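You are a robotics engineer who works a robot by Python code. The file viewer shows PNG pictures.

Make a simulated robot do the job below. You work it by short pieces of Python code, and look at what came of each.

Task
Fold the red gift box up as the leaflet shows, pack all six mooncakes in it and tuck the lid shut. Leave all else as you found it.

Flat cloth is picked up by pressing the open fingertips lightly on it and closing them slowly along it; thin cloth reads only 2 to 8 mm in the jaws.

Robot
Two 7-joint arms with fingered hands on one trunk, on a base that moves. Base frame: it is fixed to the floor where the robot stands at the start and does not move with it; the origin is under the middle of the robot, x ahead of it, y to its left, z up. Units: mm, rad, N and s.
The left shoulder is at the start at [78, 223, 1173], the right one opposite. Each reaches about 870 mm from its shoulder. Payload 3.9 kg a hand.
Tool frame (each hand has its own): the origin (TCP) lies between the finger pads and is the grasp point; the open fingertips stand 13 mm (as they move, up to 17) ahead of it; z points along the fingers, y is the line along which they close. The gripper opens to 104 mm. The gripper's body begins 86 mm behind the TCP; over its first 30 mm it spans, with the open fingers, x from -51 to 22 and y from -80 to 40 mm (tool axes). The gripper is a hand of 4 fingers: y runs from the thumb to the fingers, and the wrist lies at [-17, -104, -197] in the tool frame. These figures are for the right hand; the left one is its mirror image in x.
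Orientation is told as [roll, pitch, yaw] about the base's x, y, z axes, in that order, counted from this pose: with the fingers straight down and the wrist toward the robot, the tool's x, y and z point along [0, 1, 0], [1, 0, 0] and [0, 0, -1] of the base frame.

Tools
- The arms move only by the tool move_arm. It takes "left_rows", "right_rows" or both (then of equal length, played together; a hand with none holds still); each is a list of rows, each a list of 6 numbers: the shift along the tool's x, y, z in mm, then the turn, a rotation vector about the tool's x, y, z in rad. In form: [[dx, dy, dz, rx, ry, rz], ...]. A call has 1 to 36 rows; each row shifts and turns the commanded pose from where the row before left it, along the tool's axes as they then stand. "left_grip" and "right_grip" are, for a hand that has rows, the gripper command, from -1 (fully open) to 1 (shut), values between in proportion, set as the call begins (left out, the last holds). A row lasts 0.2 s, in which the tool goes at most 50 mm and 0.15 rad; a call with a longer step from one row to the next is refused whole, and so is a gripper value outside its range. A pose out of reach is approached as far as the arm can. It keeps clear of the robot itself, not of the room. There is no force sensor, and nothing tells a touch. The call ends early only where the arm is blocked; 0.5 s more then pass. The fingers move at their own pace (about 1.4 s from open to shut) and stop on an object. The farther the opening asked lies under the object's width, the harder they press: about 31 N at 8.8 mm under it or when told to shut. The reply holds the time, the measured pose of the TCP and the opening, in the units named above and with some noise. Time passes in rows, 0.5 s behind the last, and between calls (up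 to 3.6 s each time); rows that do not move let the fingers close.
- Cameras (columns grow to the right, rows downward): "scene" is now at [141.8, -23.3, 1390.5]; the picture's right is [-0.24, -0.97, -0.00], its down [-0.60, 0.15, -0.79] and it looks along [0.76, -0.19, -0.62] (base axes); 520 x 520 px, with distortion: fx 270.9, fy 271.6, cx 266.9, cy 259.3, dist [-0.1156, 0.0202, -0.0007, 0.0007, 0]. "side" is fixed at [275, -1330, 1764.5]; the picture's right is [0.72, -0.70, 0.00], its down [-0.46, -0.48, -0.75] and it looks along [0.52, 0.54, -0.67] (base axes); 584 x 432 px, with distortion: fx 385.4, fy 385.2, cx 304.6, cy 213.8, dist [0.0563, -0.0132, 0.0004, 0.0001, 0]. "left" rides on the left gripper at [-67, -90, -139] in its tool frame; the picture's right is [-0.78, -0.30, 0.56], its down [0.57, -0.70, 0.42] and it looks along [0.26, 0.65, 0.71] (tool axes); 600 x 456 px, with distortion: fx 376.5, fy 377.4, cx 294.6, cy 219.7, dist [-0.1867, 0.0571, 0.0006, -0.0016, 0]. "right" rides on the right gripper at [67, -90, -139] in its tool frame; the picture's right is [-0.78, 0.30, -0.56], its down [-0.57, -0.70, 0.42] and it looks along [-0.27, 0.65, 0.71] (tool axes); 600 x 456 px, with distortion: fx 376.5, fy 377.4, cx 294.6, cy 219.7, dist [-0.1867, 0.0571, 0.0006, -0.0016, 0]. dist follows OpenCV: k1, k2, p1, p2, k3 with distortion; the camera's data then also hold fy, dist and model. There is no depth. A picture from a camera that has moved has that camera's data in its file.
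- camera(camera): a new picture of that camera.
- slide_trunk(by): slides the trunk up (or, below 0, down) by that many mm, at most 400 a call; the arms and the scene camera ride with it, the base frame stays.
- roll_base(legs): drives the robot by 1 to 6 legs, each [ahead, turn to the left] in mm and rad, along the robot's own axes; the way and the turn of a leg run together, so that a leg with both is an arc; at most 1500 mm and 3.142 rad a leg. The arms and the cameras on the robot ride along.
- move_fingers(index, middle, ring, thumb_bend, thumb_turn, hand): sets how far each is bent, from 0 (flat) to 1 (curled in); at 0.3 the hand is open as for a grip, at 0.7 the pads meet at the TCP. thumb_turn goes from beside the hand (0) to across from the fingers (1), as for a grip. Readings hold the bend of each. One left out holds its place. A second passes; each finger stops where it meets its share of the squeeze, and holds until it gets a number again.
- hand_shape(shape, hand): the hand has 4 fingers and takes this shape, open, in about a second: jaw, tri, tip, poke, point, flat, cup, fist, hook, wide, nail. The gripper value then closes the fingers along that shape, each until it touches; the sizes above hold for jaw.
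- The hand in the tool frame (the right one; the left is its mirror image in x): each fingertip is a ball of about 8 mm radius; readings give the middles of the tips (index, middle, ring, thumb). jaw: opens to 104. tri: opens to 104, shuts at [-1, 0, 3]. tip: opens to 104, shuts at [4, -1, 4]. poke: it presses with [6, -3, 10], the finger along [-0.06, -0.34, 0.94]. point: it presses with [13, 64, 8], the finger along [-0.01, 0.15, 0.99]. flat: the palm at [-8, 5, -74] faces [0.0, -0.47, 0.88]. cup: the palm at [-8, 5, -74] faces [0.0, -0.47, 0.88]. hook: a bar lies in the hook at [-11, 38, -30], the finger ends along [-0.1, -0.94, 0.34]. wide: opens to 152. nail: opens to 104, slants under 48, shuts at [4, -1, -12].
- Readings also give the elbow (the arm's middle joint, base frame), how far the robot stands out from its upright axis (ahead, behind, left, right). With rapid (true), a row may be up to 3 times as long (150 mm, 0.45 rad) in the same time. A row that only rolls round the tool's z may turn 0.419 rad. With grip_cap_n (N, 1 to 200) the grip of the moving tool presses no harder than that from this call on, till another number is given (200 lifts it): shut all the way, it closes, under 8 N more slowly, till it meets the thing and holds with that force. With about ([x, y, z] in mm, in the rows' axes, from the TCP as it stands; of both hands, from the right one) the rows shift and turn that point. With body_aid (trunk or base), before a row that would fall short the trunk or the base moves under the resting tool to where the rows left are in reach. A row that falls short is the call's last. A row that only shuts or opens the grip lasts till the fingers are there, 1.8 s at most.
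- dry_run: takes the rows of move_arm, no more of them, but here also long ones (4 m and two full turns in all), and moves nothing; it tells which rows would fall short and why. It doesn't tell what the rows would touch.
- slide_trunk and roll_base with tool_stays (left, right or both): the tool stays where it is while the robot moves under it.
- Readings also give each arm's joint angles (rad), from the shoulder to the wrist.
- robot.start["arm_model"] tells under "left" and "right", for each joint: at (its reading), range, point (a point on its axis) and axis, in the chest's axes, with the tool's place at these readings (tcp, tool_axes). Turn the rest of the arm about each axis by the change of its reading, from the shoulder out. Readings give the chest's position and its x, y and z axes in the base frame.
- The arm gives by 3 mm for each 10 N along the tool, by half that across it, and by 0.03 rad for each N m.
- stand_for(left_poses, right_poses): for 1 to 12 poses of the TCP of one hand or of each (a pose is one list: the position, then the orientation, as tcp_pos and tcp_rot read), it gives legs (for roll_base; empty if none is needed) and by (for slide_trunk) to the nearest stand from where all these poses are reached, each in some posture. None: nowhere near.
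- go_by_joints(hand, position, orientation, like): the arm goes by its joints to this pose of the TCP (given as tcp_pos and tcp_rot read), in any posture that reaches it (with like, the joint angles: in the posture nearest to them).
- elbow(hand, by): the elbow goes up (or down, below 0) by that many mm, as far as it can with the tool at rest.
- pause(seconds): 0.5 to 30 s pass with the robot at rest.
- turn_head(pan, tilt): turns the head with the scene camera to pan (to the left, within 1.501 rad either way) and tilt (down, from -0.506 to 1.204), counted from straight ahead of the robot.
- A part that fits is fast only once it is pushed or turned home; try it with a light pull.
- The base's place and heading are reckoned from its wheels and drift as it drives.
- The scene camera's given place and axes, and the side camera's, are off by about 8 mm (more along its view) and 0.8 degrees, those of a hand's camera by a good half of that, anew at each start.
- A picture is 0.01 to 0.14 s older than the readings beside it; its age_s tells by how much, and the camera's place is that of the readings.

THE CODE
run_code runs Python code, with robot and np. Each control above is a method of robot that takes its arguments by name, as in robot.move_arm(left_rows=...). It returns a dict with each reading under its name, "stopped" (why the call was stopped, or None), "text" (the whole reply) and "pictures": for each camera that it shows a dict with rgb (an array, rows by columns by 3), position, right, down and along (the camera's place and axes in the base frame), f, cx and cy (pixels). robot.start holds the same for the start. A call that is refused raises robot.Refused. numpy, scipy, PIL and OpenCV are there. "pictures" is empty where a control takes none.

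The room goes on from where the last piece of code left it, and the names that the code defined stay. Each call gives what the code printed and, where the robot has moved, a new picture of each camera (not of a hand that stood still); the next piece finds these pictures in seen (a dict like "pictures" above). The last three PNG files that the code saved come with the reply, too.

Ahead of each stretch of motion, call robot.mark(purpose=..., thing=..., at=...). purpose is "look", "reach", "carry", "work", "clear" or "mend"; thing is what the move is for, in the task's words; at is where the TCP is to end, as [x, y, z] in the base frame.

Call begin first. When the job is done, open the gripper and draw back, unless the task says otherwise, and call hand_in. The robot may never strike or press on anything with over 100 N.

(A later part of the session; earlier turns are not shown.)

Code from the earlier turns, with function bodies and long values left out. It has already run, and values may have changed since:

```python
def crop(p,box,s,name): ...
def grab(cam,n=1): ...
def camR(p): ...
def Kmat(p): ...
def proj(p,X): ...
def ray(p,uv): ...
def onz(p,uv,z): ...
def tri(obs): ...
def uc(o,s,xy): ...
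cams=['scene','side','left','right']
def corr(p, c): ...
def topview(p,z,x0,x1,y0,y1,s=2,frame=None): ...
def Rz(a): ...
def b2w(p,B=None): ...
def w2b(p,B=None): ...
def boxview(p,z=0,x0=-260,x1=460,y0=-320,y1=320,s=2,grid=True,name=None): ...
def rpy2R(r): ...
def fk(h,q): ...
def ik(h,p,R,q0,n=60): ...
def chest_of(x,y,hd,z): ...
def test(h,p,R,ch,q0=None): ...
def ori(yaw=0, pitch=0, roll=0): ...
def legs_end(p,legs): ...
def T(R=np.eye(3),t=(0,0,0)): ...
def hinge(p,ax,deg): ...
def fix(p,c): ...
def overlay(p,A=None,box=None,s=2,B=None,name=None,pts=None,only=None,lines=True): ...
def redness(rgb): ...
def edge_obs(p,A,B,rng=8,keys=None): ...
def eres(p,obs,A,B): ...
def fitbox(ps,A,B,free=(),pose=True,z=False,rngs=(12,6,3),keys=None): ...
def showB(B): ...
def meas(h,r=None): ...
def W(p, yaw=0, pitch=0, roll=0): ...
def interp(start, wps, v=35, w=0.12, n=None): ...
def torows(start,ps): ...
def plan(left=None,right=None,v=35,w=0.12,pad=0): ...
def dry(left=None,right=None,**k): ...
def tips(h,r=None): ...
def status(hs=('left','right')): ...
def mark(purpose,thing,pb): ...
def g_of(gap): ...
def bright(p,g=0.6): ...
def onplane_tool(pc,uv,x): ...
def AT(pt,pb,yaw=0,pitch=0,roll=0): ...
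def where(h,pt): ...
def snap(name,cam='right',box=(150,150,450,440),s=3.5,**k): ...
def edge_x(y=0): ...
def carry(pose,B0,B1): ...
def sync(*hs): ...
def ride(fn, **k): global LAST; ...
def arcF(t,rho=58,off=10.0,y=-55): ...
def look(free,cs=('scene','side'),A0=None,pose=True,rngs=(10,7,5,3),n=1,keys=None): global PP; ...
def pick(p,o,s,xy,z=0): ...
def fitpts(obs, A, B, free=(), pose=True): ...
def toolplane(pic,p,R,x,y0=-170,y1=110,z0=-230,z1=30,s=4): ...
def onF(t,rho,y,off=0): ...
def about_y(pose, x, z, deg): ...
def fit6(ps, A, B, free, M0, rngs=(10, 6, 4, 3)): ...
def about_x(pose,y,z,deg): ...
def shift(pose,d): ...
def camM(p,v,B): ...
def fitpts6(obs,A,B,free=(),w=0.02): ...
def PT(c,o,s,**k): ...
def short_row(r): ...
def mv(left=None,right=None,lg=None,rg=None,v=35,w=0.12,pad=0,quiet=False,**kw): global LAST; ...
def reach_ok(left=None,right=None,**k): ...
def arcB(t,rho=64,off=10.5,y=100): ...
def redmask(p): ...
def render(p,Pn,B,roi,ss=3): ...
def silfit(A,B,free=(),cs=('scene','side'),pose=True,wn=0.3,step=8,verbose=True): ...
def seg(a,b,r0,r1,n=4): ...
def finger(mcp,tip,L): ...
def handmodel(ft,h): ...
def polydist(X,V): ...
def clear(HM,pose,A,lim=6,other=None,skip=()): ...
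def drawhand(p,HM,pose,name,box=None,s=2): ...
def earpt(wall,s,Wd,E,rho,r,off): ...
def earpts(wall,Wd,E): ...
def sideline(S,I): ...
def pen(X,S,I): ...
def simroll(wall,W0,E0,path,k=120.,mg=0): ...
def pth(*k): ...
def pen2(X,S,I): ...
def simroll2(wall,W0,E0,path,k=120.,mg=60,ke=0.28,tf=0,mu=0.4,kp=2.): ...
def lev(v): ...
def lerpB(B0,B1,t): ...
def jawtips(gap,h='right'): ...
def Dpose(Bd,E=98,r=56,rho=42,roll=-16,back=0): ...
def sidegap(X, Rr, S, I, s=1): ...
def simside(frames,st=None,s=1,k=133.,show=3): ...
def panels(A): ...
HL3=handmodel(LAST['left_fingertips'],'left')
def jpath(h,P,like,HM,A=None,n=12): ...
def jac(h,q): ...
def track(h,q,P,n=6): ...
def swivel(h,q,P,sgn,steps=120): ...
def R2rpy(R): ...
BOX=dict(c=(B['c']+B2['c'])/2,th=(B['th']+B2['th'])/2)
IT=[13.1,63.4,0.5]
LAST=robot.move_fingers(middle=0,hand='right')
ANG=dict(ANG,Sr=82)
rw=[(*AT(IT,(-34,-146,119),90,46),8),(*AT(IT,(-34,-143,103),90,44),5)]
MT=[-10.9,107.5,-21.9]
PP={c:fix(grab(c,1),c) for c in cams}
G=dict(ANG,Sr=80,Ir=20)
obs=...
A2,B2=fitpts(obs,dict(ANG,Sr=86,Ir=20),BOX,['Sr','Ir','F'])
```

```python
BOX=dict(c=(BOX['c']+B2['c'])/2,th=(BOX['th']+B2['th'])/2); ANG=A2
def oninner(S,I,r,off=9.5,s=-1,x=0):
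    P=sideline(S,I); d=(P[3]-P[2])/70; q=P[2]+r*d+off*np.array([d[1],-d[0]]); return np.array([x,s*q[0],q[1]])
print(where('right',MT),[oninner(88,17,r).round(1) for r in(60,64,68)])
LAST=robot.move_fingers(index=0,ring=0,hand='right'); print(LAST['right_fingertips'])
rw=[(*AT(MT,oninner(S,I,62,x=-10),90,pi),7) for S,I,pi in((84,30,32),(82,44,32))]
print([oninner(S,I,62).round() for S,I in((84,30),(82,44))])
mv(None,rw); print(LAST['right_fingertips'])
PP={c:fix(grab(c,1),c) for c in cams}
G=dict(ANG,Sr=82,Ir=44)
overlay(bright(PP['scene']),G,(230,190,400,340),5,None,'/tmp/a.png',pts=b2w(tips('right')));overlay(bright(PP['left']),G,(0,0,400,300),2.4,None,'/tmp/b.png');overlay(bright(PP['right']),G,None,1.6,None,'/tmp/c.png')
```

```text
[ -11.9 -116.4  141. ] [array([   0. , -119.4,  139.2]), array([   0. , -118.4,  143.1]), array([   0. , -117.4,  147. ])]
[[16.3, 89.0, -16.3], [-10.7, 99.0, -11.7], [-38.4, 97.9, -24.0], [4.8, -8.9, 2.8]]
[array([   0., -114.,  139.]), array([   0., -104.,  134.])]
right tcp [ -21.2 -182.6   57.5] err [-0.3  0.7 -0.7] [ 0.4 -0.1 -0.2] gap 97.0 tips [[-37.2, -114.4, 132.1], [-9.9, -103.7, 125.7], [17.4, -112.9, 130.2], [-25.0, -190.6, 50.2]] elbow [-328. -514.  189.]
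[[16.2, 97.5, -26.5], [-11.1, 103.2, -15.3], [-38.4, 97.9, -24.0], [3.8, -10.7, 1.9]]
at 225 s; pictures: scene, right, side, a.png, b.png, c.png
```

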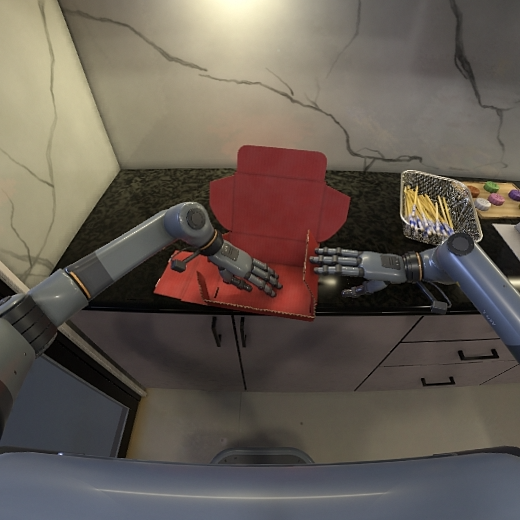

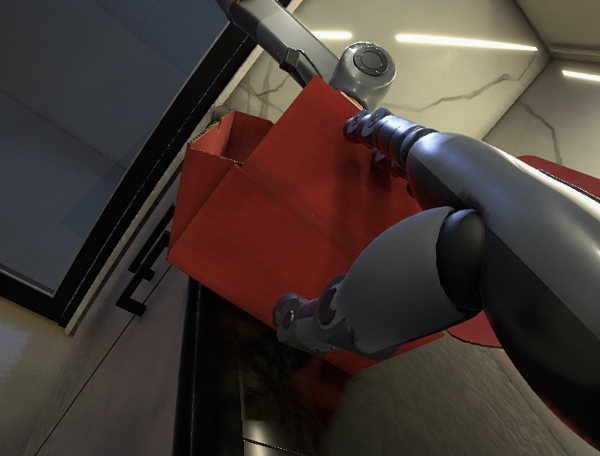

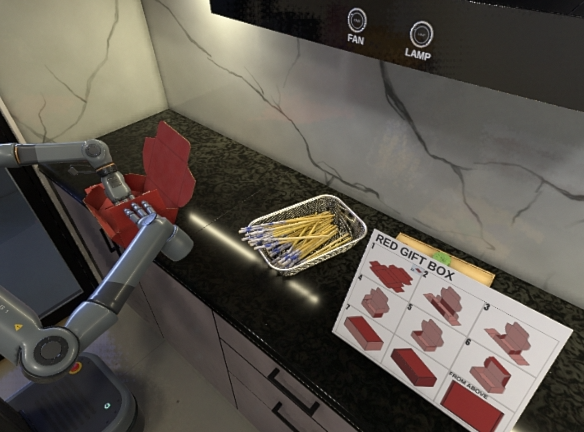

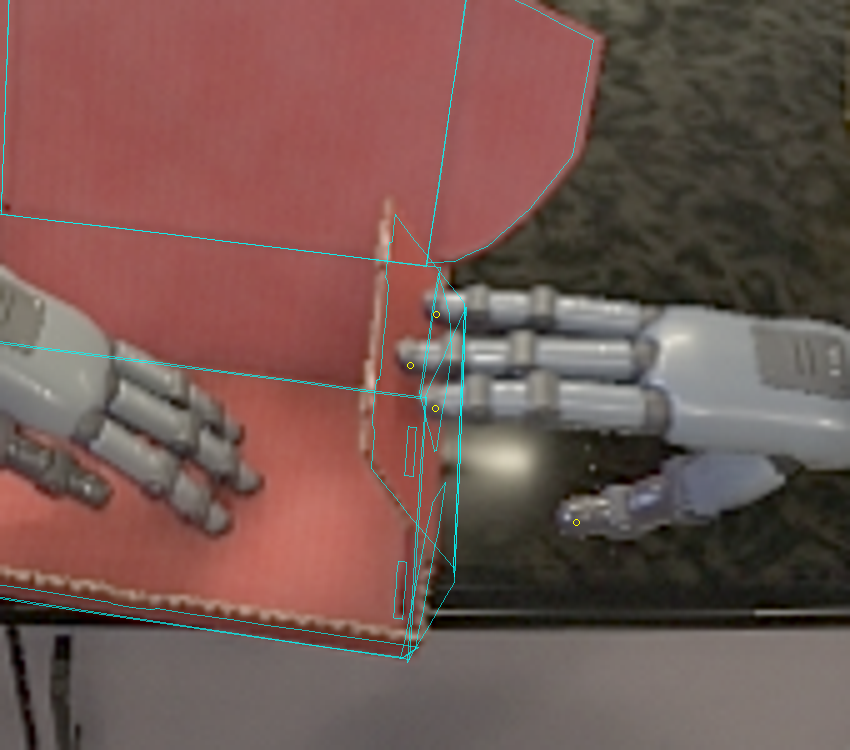

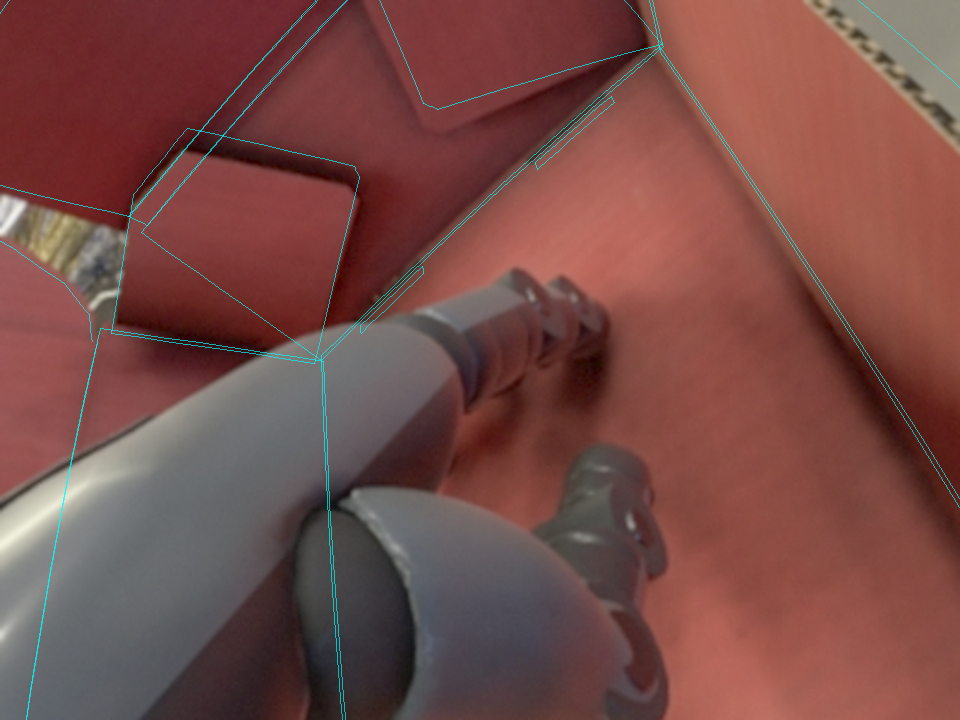

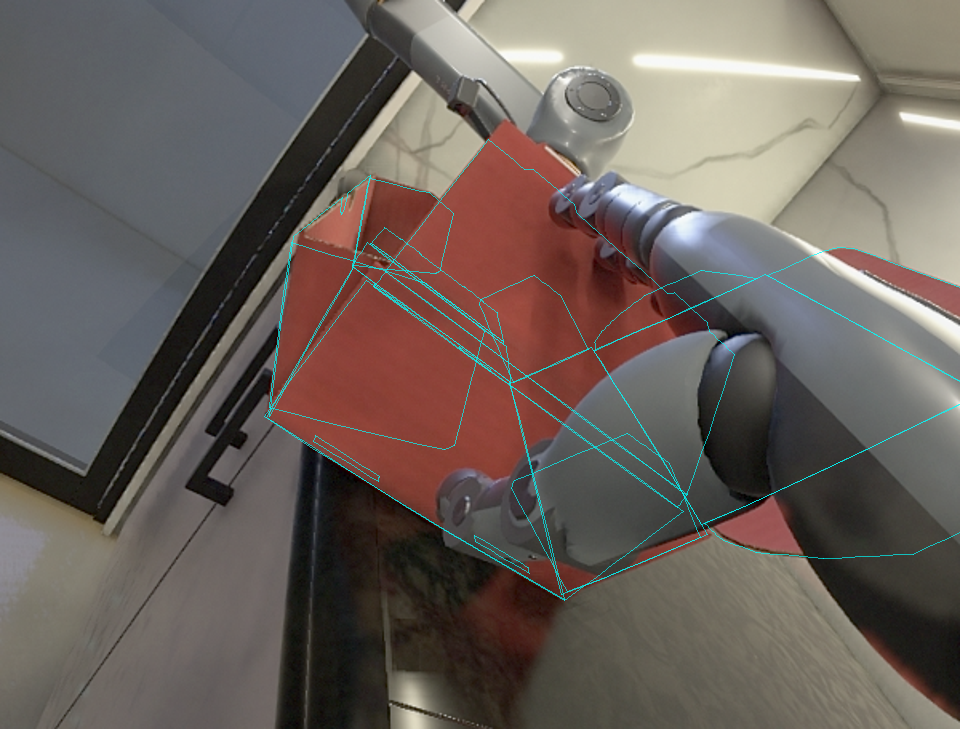

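```python
MT=[-11.1,103.2,-15.3]
rw=[(*AT(MT,(-10,-122,138),90,44),10),(*AT(MT,(-10,-122,158),90,51),6)]
assert reach_ok(None,rw)
mv(None,rw); print(LAST['right_fingertips'])
PP={c:fix(grab(c,2),c) for c in cams}
G=dict(ANG,Sr=82,Ir=13)
overlay(bright(PP['scene']),G,(280,215,380,320),8,None,'/tmp/a.png',pts=b2w(tips('right')));overlay(bright(PP['side']),G,(100,170,190,250),10,None,'/tmp/b.png',pts=b2w(tips('right')),lines=False);overlay(bright(PP['right']),G,(200,50,480,260),3.4,None,'/tmp/c.png',pts=b2w(tips('right')))
```

```text
right tcp [ -19.7 -173.3   69.3] err [1.4 1.7 1.1] [ 0.1 -0.3  0.2] gap 103.4 tips [[-37.3, -133.6, 158.4], [-9.0, -121.2, 163.0], [18.0, -130.4, 160.8], [-21.9, -179.2, 51.5]] elbow [-342. -484.  153.]
[[16.9, 94.4, -25.1], [-11.4, 105.6, -18.3], [-38.4, 97.9, -24.0], [2.3, -17.5, 6.6]]
at 227 s; pictures: scene, right, side, a.png, b.png, c.png
```

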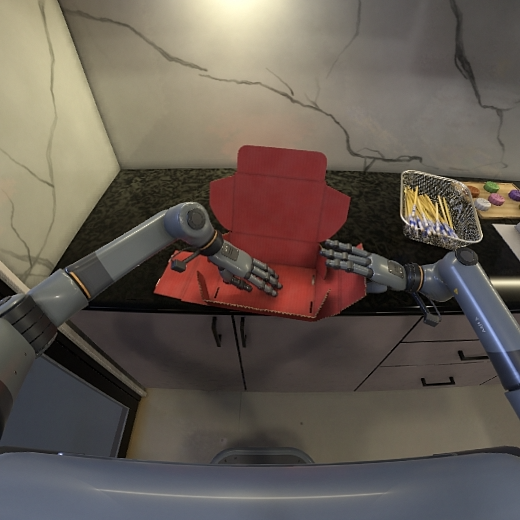

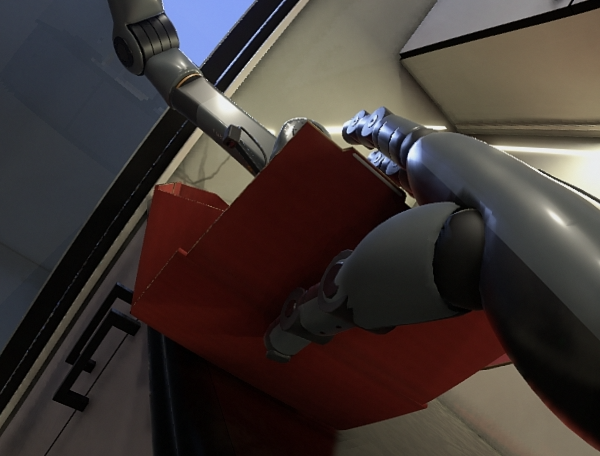

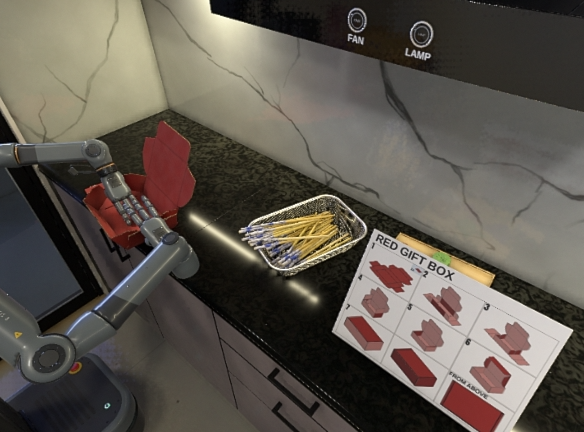

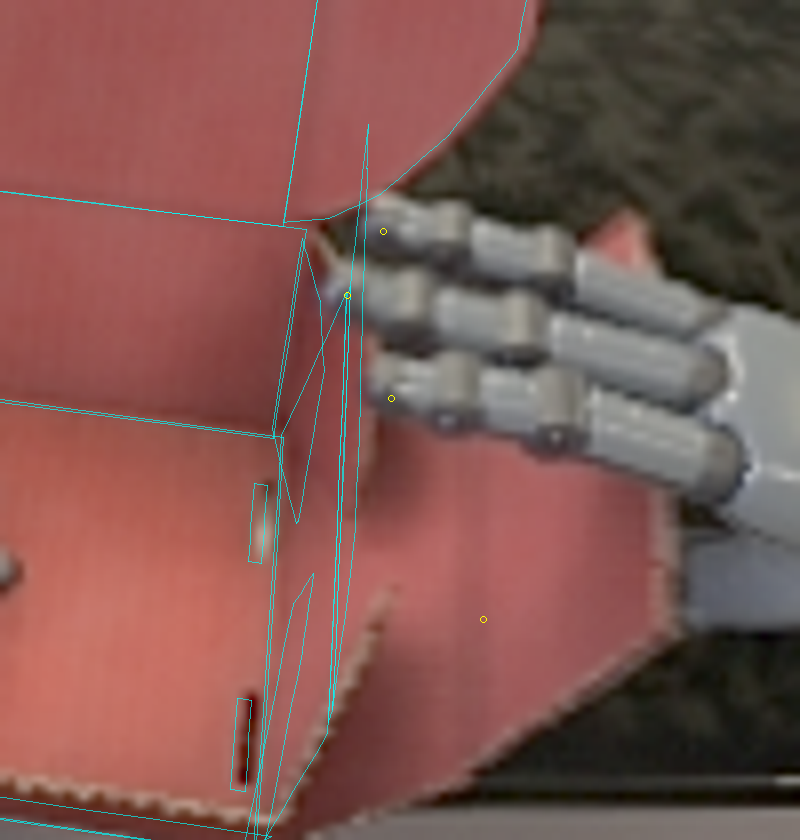

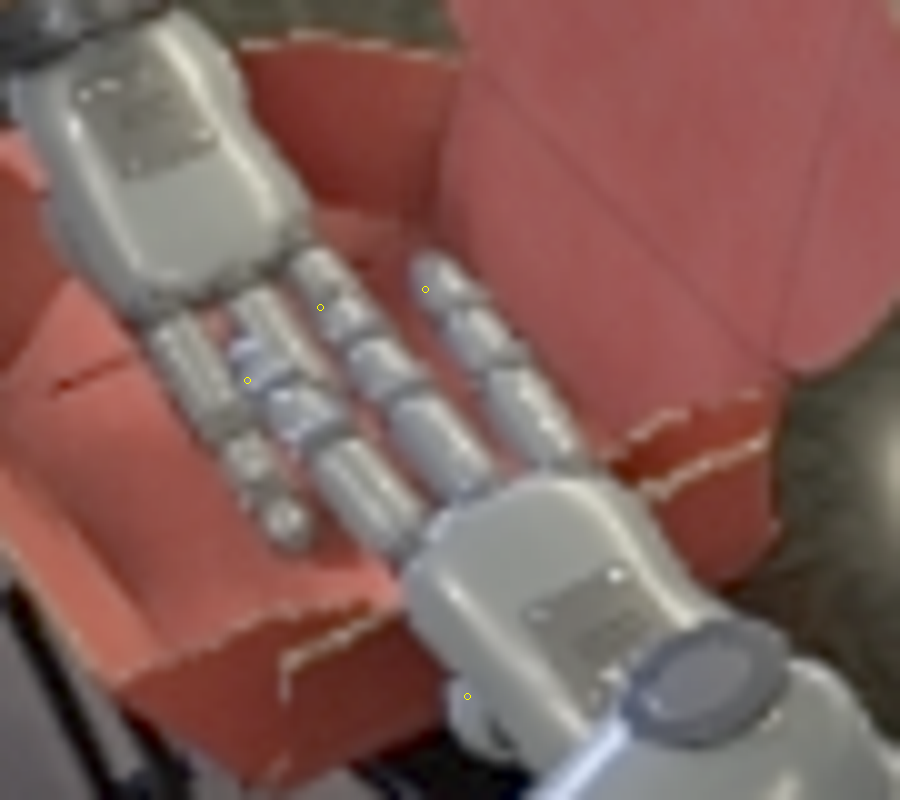

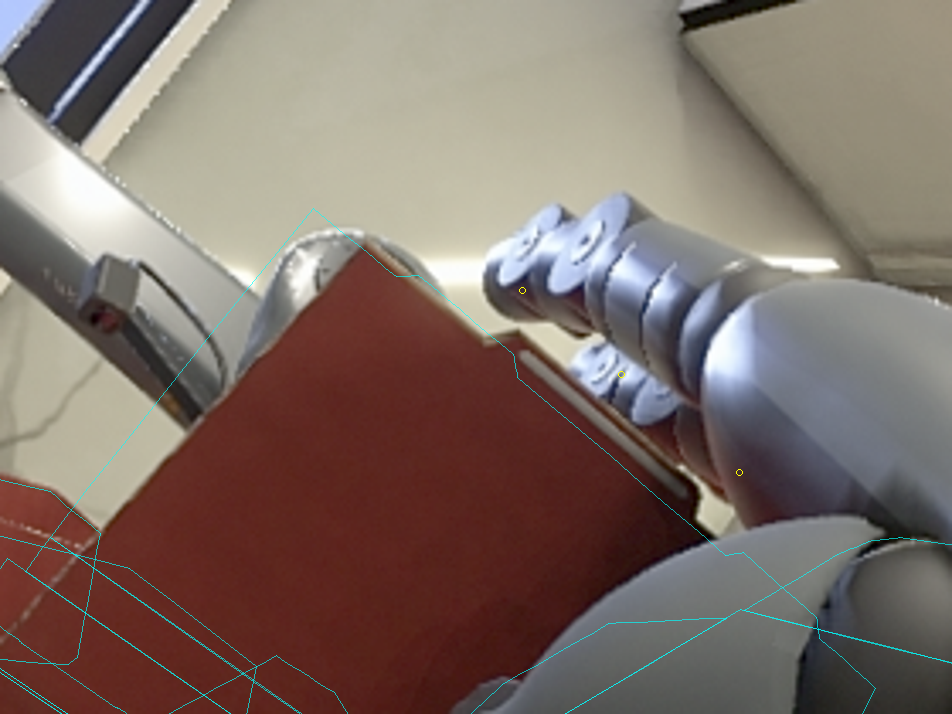

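```python
TT=[2.3,-17.5,6.6]; HRf=handmodel(LAST['right_fingertips'],'right')
rw=[(*AT(TT,(-21,-160,60),90,56),12),(*AT(TT,(-20,-130,62),90,61),12),(*AT(TT,(-20,-129,41),90,61),8)]
print([clear(HRf,w_,dict(ANG,Sr=90,Ir=8),lim=12) for w_ in rw[1:]],[w2b(w_[0]+w_[1]@np.array(LAST['right_fingertips'][1])).round() for w_ in rw])
assert reach_ok(None,rw)
mv(None,rw); print(LAST['right_fingertips'])
PP={c:fix(grab(c,2),c) for c in cams}
G=dict(ANG,Sr=88,Ir=10)
overlay(bright(PP['scene']),G,(280,215,380,320),8,None,'/tmp/a.png',pts=b2w(tips('right')));overlay(bright(PP['side']),G,(100,170,190,250),10,None,'/tmp/b.png',pts=b2w(tips('right')),lines=False);overlay(bright(PP['right']),G,None,1.6,None,'/tmp/c.png',pts=b2w(tips('right')))
```

```text
['thumbtip/EFr -3, thumbtip/Sr -2, thumbtip/Rr 3, thumbtip/Ir 9', 'thumbtip/EFr -6, indextip/Ir -4, thumbtip/Sr -4, ring/Ir -3, ringtip/Ir -3, index/Ir -2, middle/Ir 0, middletip/Ir 2'] [array([  -7., -112.,  176.]), array([ -6., -92., 182.]), array([ -6., -91., 161.])]
right tcp [ -18.4 -128.7   65.7] err [-0.7 -2.4  6.2] [0.1 0.1 0.1] gap 122.6 tips [[-35.3, -104.8, 165.5], [-7.8, -94.7, 166.3], [21.0, -104.3, 165.8], [-17.9, -140.0, 31.4]] elbow [-330. -447.  128.]
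[[16.9, 98.9, -27.3], [-10.6, 104.5, -18.9], [-39.4, 99.4, -27.1], [-0.6, -35.5, 6.7]]
at 229 s; pictures: scene, right, side, a.png, b.png, c.png
```

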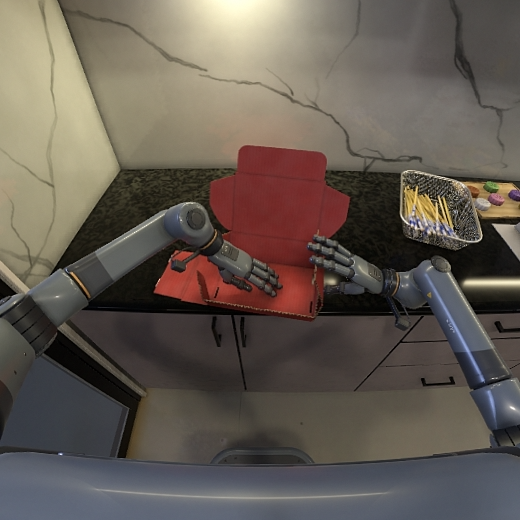

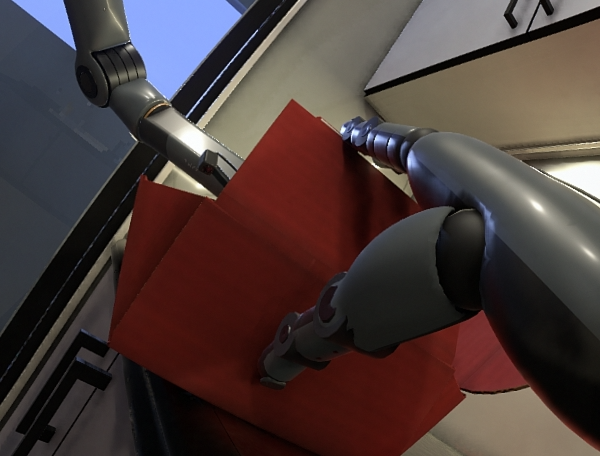

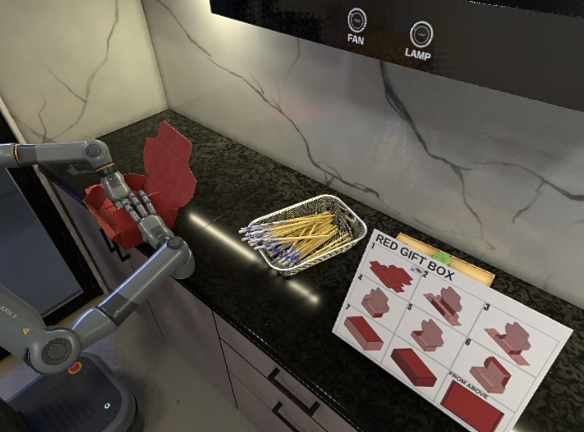

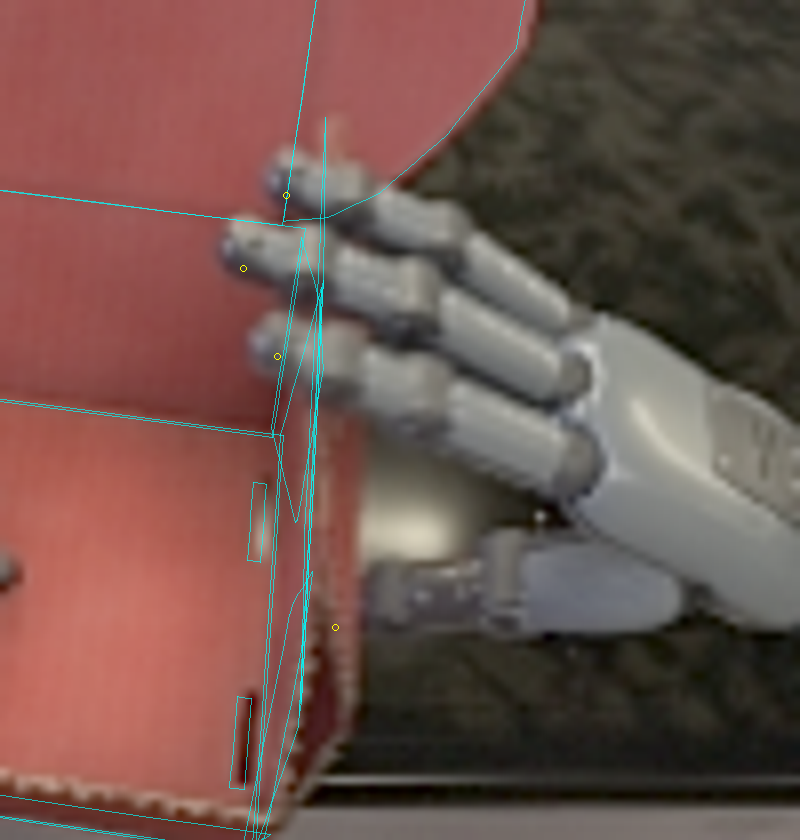

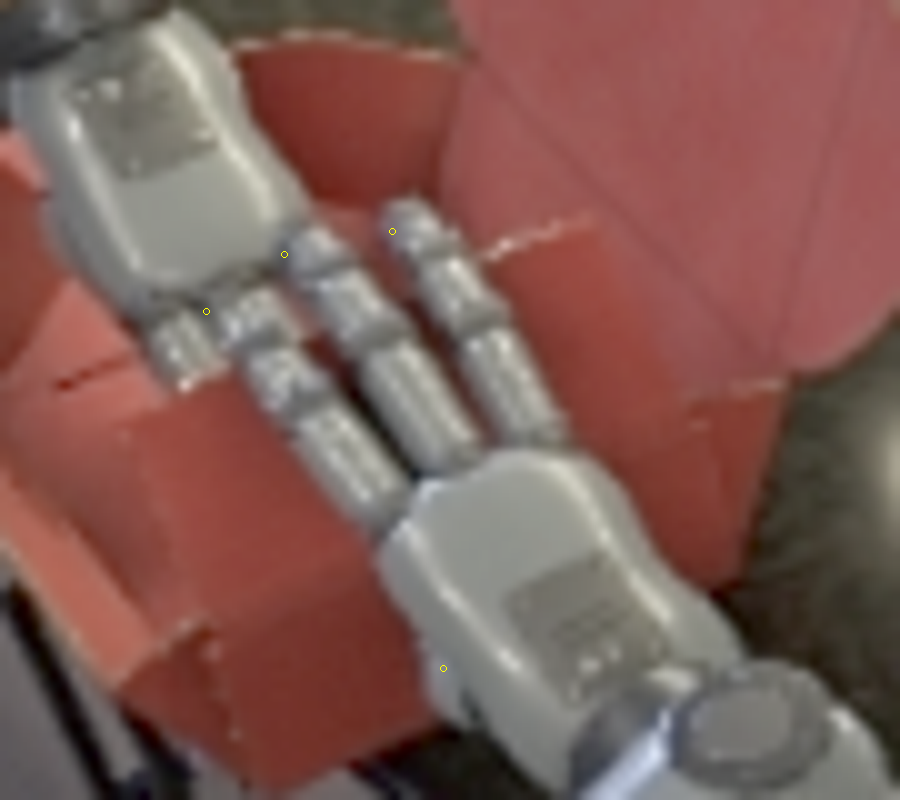

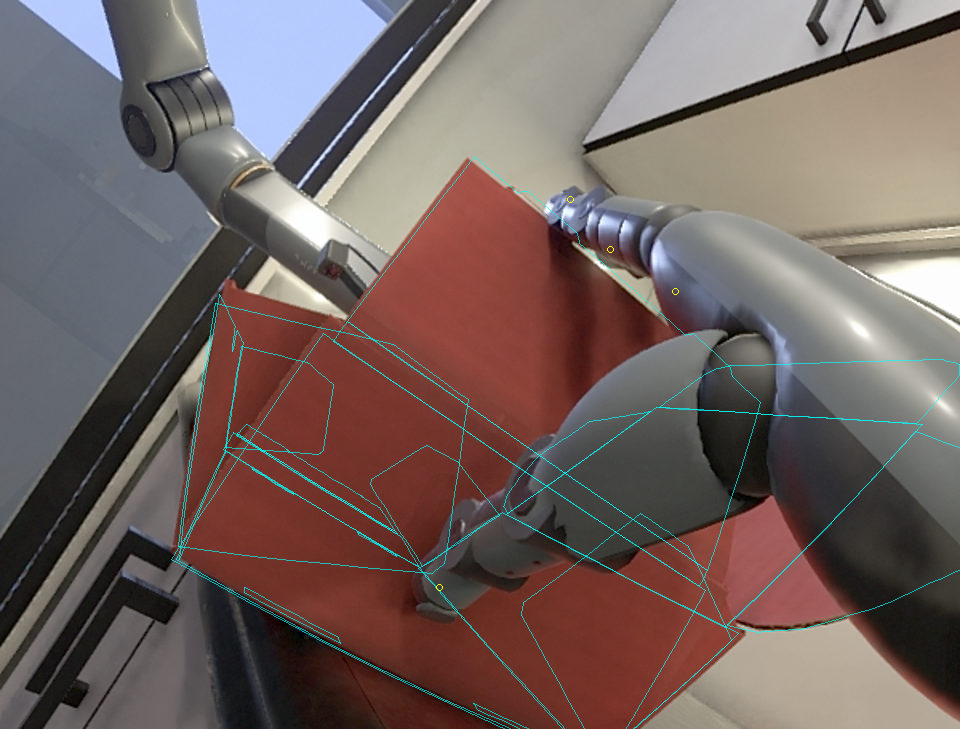

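```python
obs=PT('right',(0,0),1.6,Ir_1=(468,158),Sr_1=(326,315),Sr_0=(176,556),F_8=(228,282))+PT('side',(100,170),10,Ir_1=(125,430),Ir_10=(592,215),Sr_0=(275,795),Sr_1=(208,625),Sr_2=(690,420))+PT('scene',(280,215),8,Ir_10=(333,120),Sr_1=(352,725))
A2,B2=fitpts(obs,dict(ANG,Sr=80,Ir=25),BOX,['Sr','Ir','F'])
P=sideline(A2['Sr'],A2['Ir']); p,R=meas('right'); ew=b2w((-8,-P[3][0],P[3][1]),B2); Ct=R.T@(ew-p); print(P.round(1),'edge in tool',Ct.round(1),w2b(ew).round(1))
def edgept(S,I,x=-8,s=-1): P=sideline(S,I); return np.array([x,s*P[3][0],P[3][1]])
HRf=handmodel(LAST['right_fingertips'][:3]+[[1,-22,6]],'right')
seq=[(77,45,53,4),(76,60,43,3),(76,76,32,2),(77,92,22,1)]
rw=[(*AT(Ct,edgept(S,I)+[0,1.5,-dz],90,pi),8) for S,I,pi,dz in seq]
for (S,I,pi,dz),w_ in zip(seq,rw): print(S,I,edgept(S,I).round(),w2b(w_[0]+w_[1]@np.array([1,-22,6])).round(),clear(HRf,w_,dict(ANG,Sr=S,Ir=I,B=75,F=75),lim=6,other=(HL3,meas('left'))))
print(reach_ok(None,rw))
```

```text
{'F': 67.1, 'B': 63.1, 'L': 0.0, 'EBl': 63.0, 'EBr': 85.0, 'EFl': 65.0, 'EFr': 85.0, 'TR': 0.0, 'Sl': 4.2, 'Il': 0.0, 'Sr': 83.3, 'Ir': 21.6} ([550.8, -217.1, 862.0], -2.58) res 9.0
[[124.   -0.8]
 [132.6  71.7]
 [132.1  78.4]
 [114.1 146. ]] edge in tool [ -9.   75.9 -28.8] [  -9.4 -117.2  146. ]
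77 45 [  -8. -102.  136.] [ -18. -132.   33.] thumbtip/Sr -9, thumbtip/EFr -3, index/Ir 4, indextip/Ir 4, ring/Ir 5, ringtip/Ir 5, middle/Ir 5
76 60 [ -8. -89. 125.] [ -18. -136.   30.] thumbtip/Sr -5, thumbtip/EFr 1, index/Ir 5, indextip/Ir 5, middle/Ir 6
76 76 [ -8. -77. 109.] [ -18. -140.   26.] thumbtip/Sr 1, thumbtip/EFr 5
77 92 [ -8. -68.  89.] [ -18. -144.   19.] 
True
at 229 s; pictures: scene, side
```

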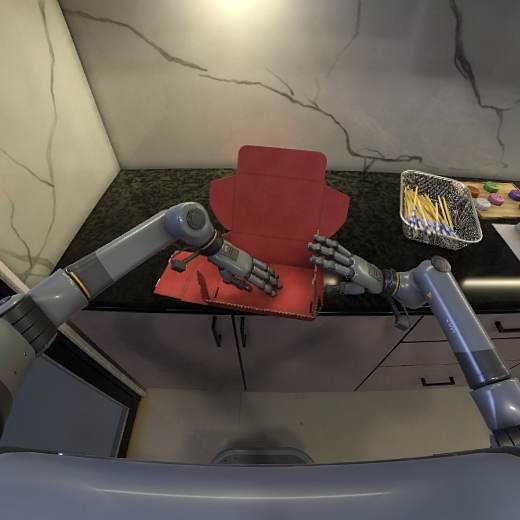

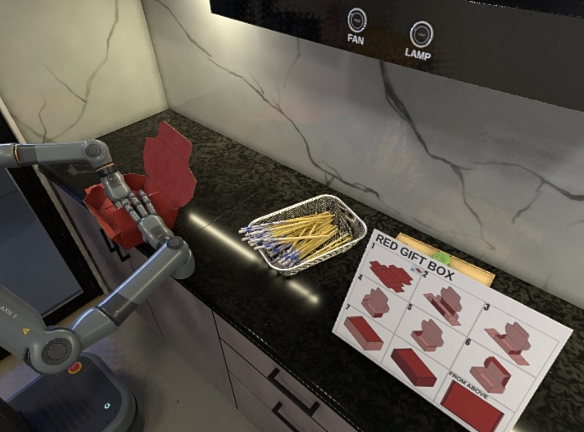

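```python
mark('work','right inner wall of the red gift box',w2b(rw[-1][0]))
mv(None,rw[:2],w=0.08); print(LAST['right_fingertips'])
PP={c:fix(grab(c,2),c) for c in cams}
G=dict(ANG,Sr=76,Ir=60,F=68,B=65)
overlay(bright(PP['scene']),G,(230,190,400,340),5,None,'/tmp/a.png',pts=b2w(tips('right')));overlay(bright(PP['left']),G,(0,0,400,300),2.4,None,'/tmp/b.png');overlay(bright(PP['right']),G,None,1.6,None,'/tmp/c.png',pts=b2w(tips('right')))
```

```text
right tcp [ -15.6 -123.6   48.3] err [ 1.4  0.1 -1. ] [ 0.2 -0.4  0.1] gap 119.2 tips [[-32.8, -71.7, 131.1], [-5.8, -59.4, 134.8], [22.4, -69.2, 135.9], [-14.8, -144.1, 21.2]] elbow [-315. -475.  155.]
[[16.6, 94.7, -24.8], [-10.5, 106.0, -18.9], [-38.7, 99.5, -26.3], [-0.6, -33.5, 5.7]]
at 231 s; pictures: scene, right, side, a.png, b.png, c.png
```

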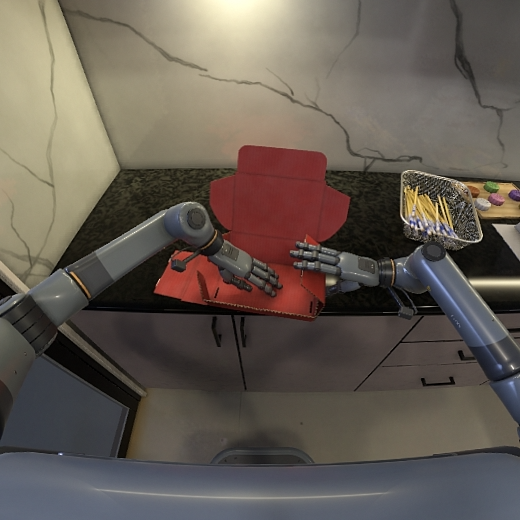

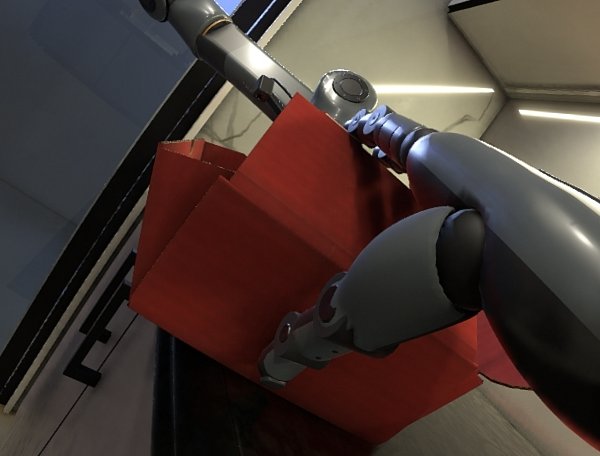

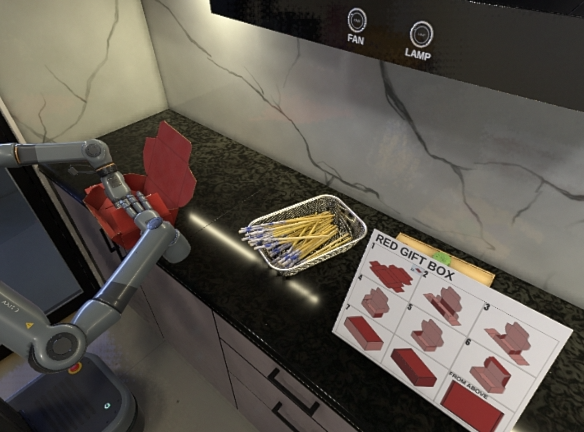

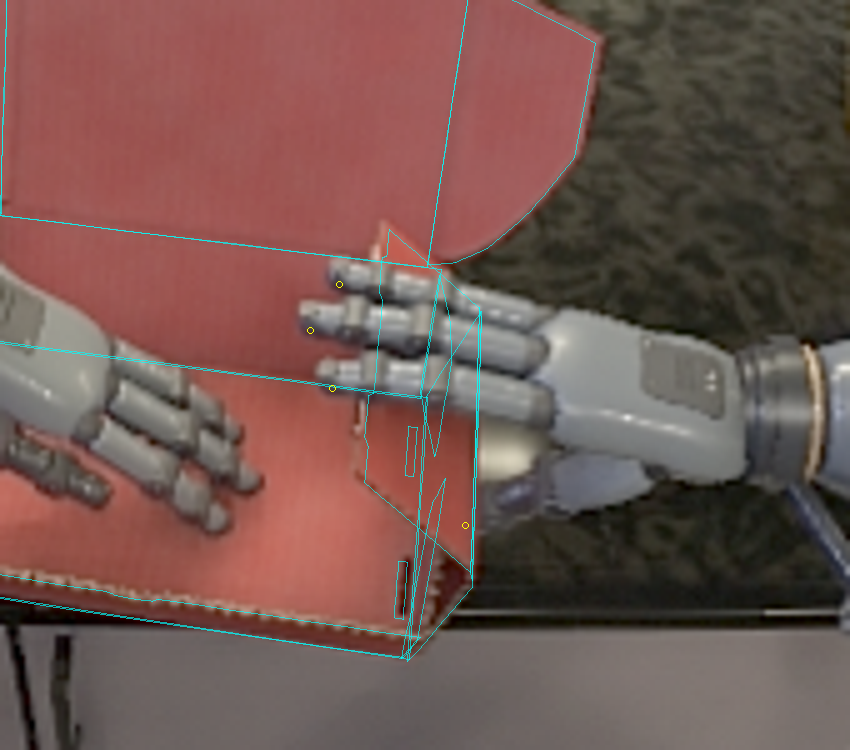

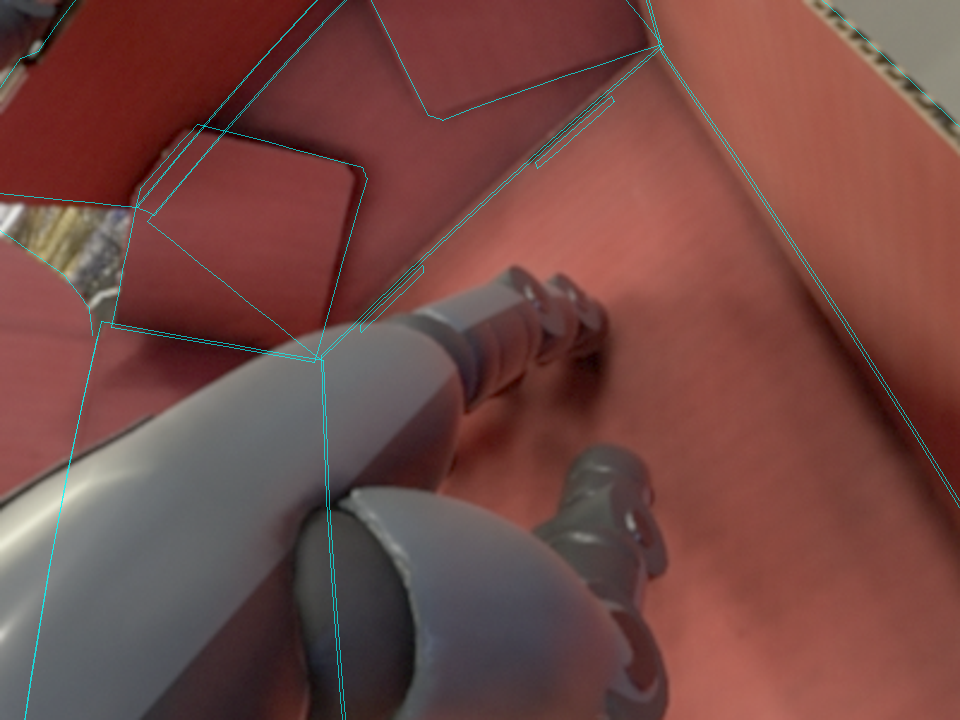

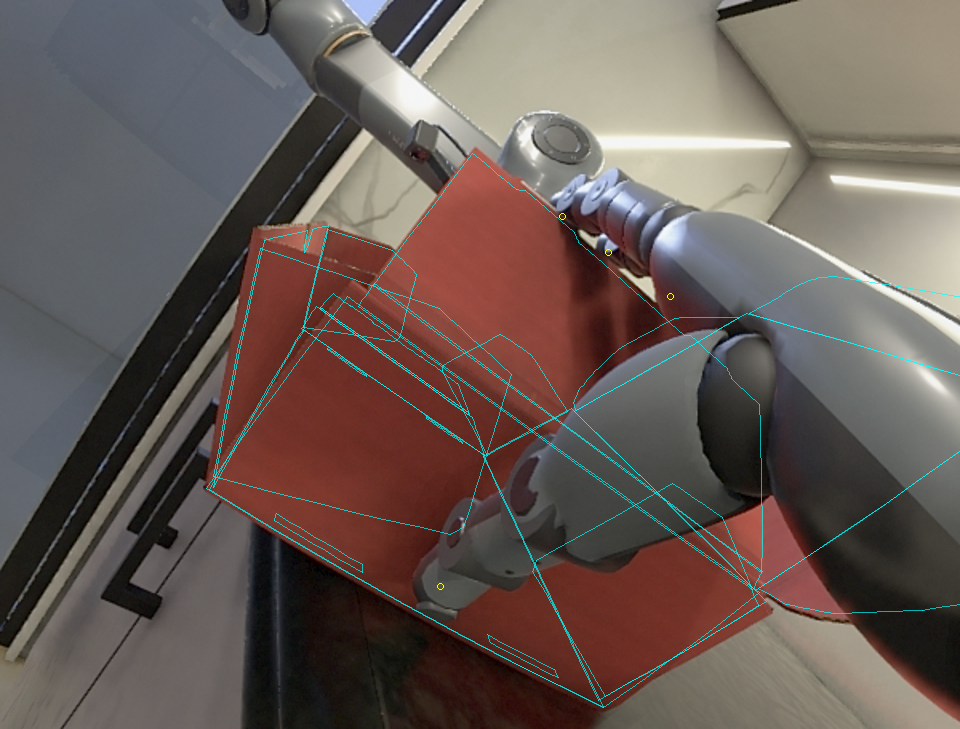

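```python
rw=[(*AT(Ct,edgept(S,I)+[0,0,-dz],90,pi),7) for S,I,pi,dz in((75,76,31,0),(76,94,19,0))]
mv(None,rw,w=0.08); print(LAST['right_fingertips'])
PP={c:fix(grab(c,2),c) for c in cams}
G=dict(ANG,Sr=76,Ir=94,F=77,B=77)
A,B=silfit(G,BOX,['B','F'],step=4,pose=False)
overlay(bright(PP['scene']),A,(150,140,400,340),3.6,None,'/tmp/a.png',pts=b2w(tips('right')));overlay(bright(PP['left']),A,(0,0,400,300),2.4,None,'/tmp/b.png');overlay(bright(PP['right']),A,None,1.6,None,'/tmp/c.png',pts=b2w(tips('right')))
```

```text
right tcp [ -17.4 -129.    41.6] err [-0.5  2.4  5.8] [ 0.8 -0.  -0.2] gap 123.5 tips [[-34.2, -45.2, 102.1], [-6.4, -35.3, 96.1], [22.4, -43.3, 103.9], [-16.9, -158.6, 24.9]] elbow [-285. -505.  209.]
[[17.1, 99.3, -28.5], [-10.6, 106.7, -19.5], [-39.5, 102.0, -29.5], [-0.6, -33.5, 5.7]]
{'F': 72.8, 'B': 63.7, 'L': 0.0, 'EBl': 63.0, 'EBr': 85.0, 'EFl': 65.0, 'EFr': 85.0, 'TR': 0.0, 'Sl': 4.2, 'Il': 0.0, 'Sr': 76.0, 'Ir': 94.0} ([553.1, -214.1, 862.0], -2.95) cost 2423
at 232 s; pictures: scene, right, side, a.png, b.png, c.png
```

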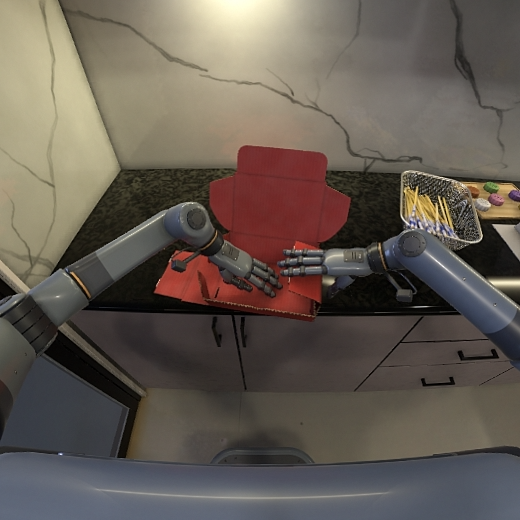

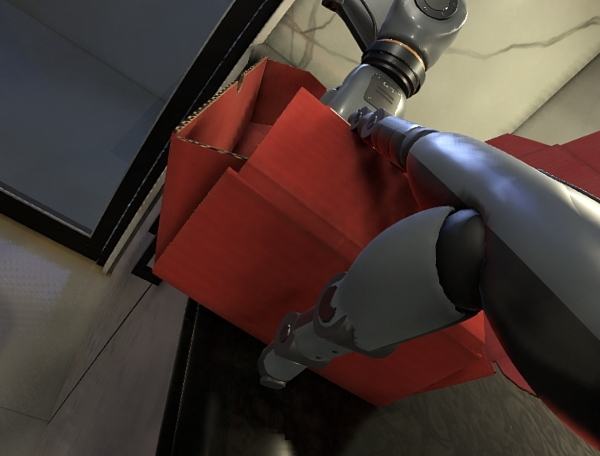

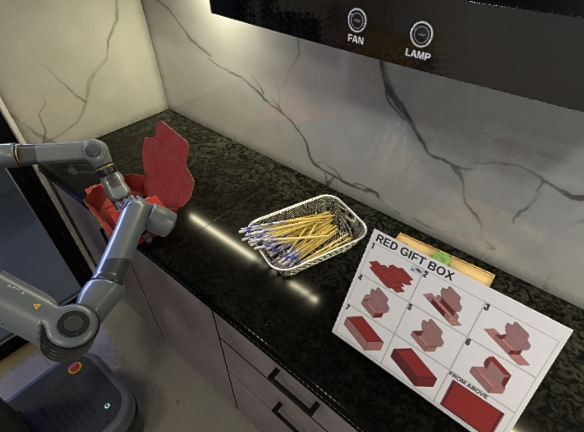

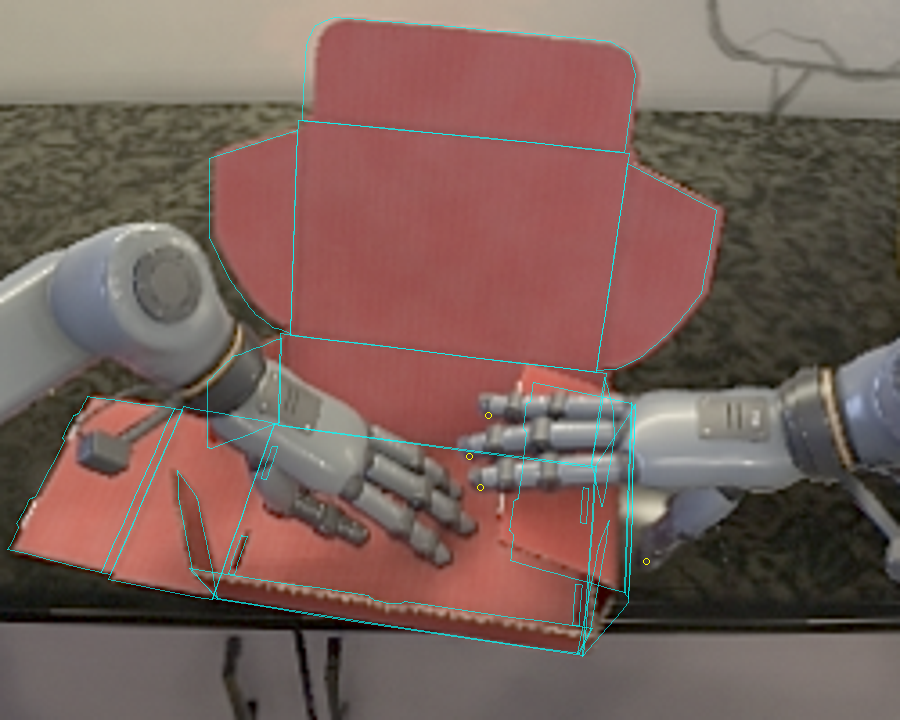

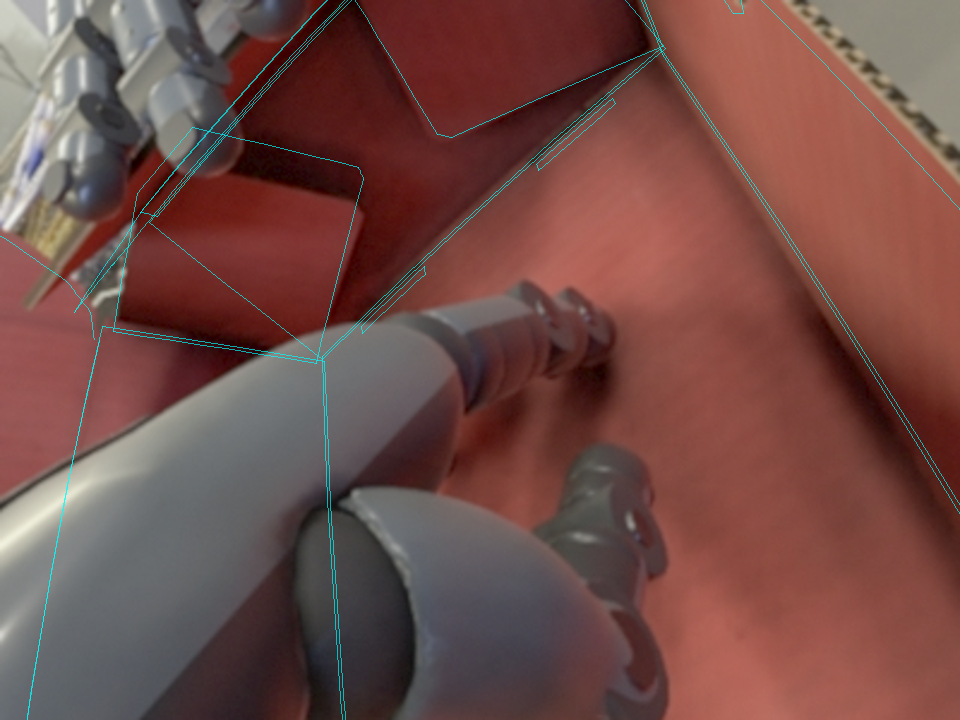

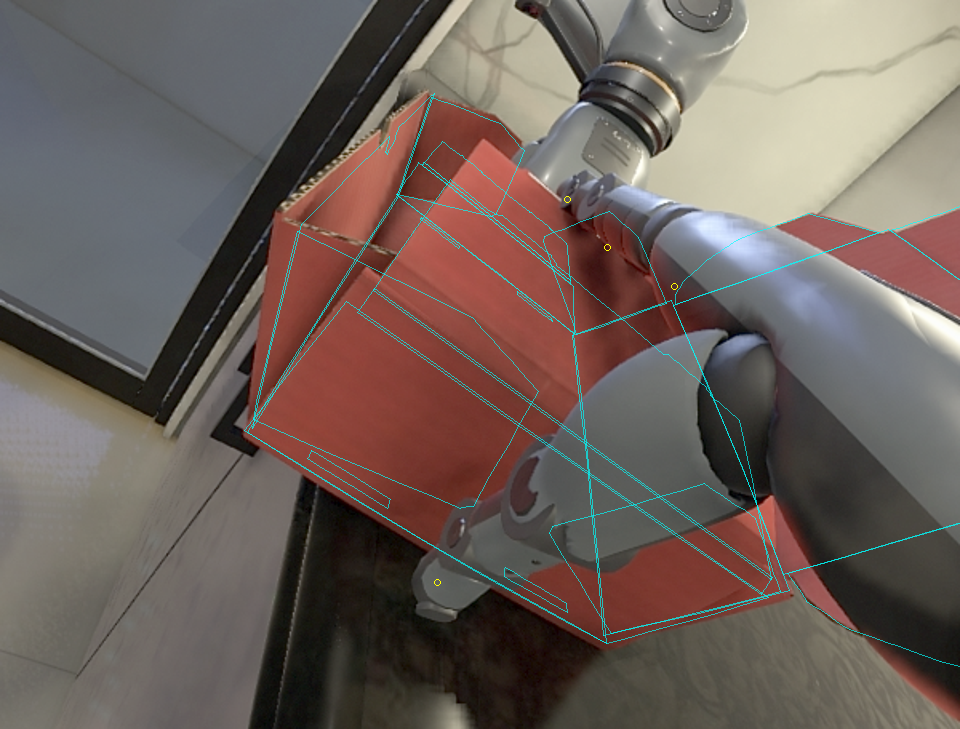

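```python
obs=PT('right',(0,0),1.6,Ir_1=(483,140),Sr_1=(364,266),Sr_0=(245,433),Sr_3=(607,650),F_8=(278,212),F_2=(430,92))+PT('scene',(150,140),3.6,Ir_10=(524,366),Ir_1=(498,540),Sr_1=(620,590))+PT('left',(0,0),2.4,EBr_2=(358,205),Ir_10=(25,305),floor_0=(662,46))
A2,B2=fitpts(obs,dict(A,Sr=83,Ir=78,EBr=100,F=69),BOX,['Sr','Ir','F','EBr'])
A2['EFr']=92
overlay(bright(PP['left']),A2,(0,0,300,170),3.3,B2,'/tmp/b.png'); crop(bright(bright(PP['left'])),(0,0,300,170),3.3,'/tmp/a.png'); overlay(bright(PP['right']),A2,(130,40,400,290),3.5,B2,'/tmp/c.png')
for w_,b,e in(('B',A2['B'],A2['EBr']),('F',A2['F'],92)):
    X=earpts(w_,b,e); Pl=sideline(A2['Sr'],A2['Ir']); d=(Pl[3]-Pl[2])/70; h=(X[:,1:]-Pl[2])@np.array([-d[1],d[0]]); h[np.abs(X[:,0])>77]=99; i=h.argmin(); print(w_,X[i].round(),h[i].round(1))
```

```text
{'F': 67.8, 'B': 63.7, 'L': 0.0, 'EBl': 63.0, 'EBr': 102.5, 'EFl': 65.0, 'EFr': 85.0, 'TR': 0.0, 'Sl': 4.2, 'Il': 0.0, 'Sr': 86.9, 'Ir': 73.7} ([555.0, -215.9, 862.0], -4.1) res 3.9
B [ 65. 110.  82.] 1.2
F [-58. 119.  81.] -1.1
at 232 s; pictures: b.png, a.png, c.png
```

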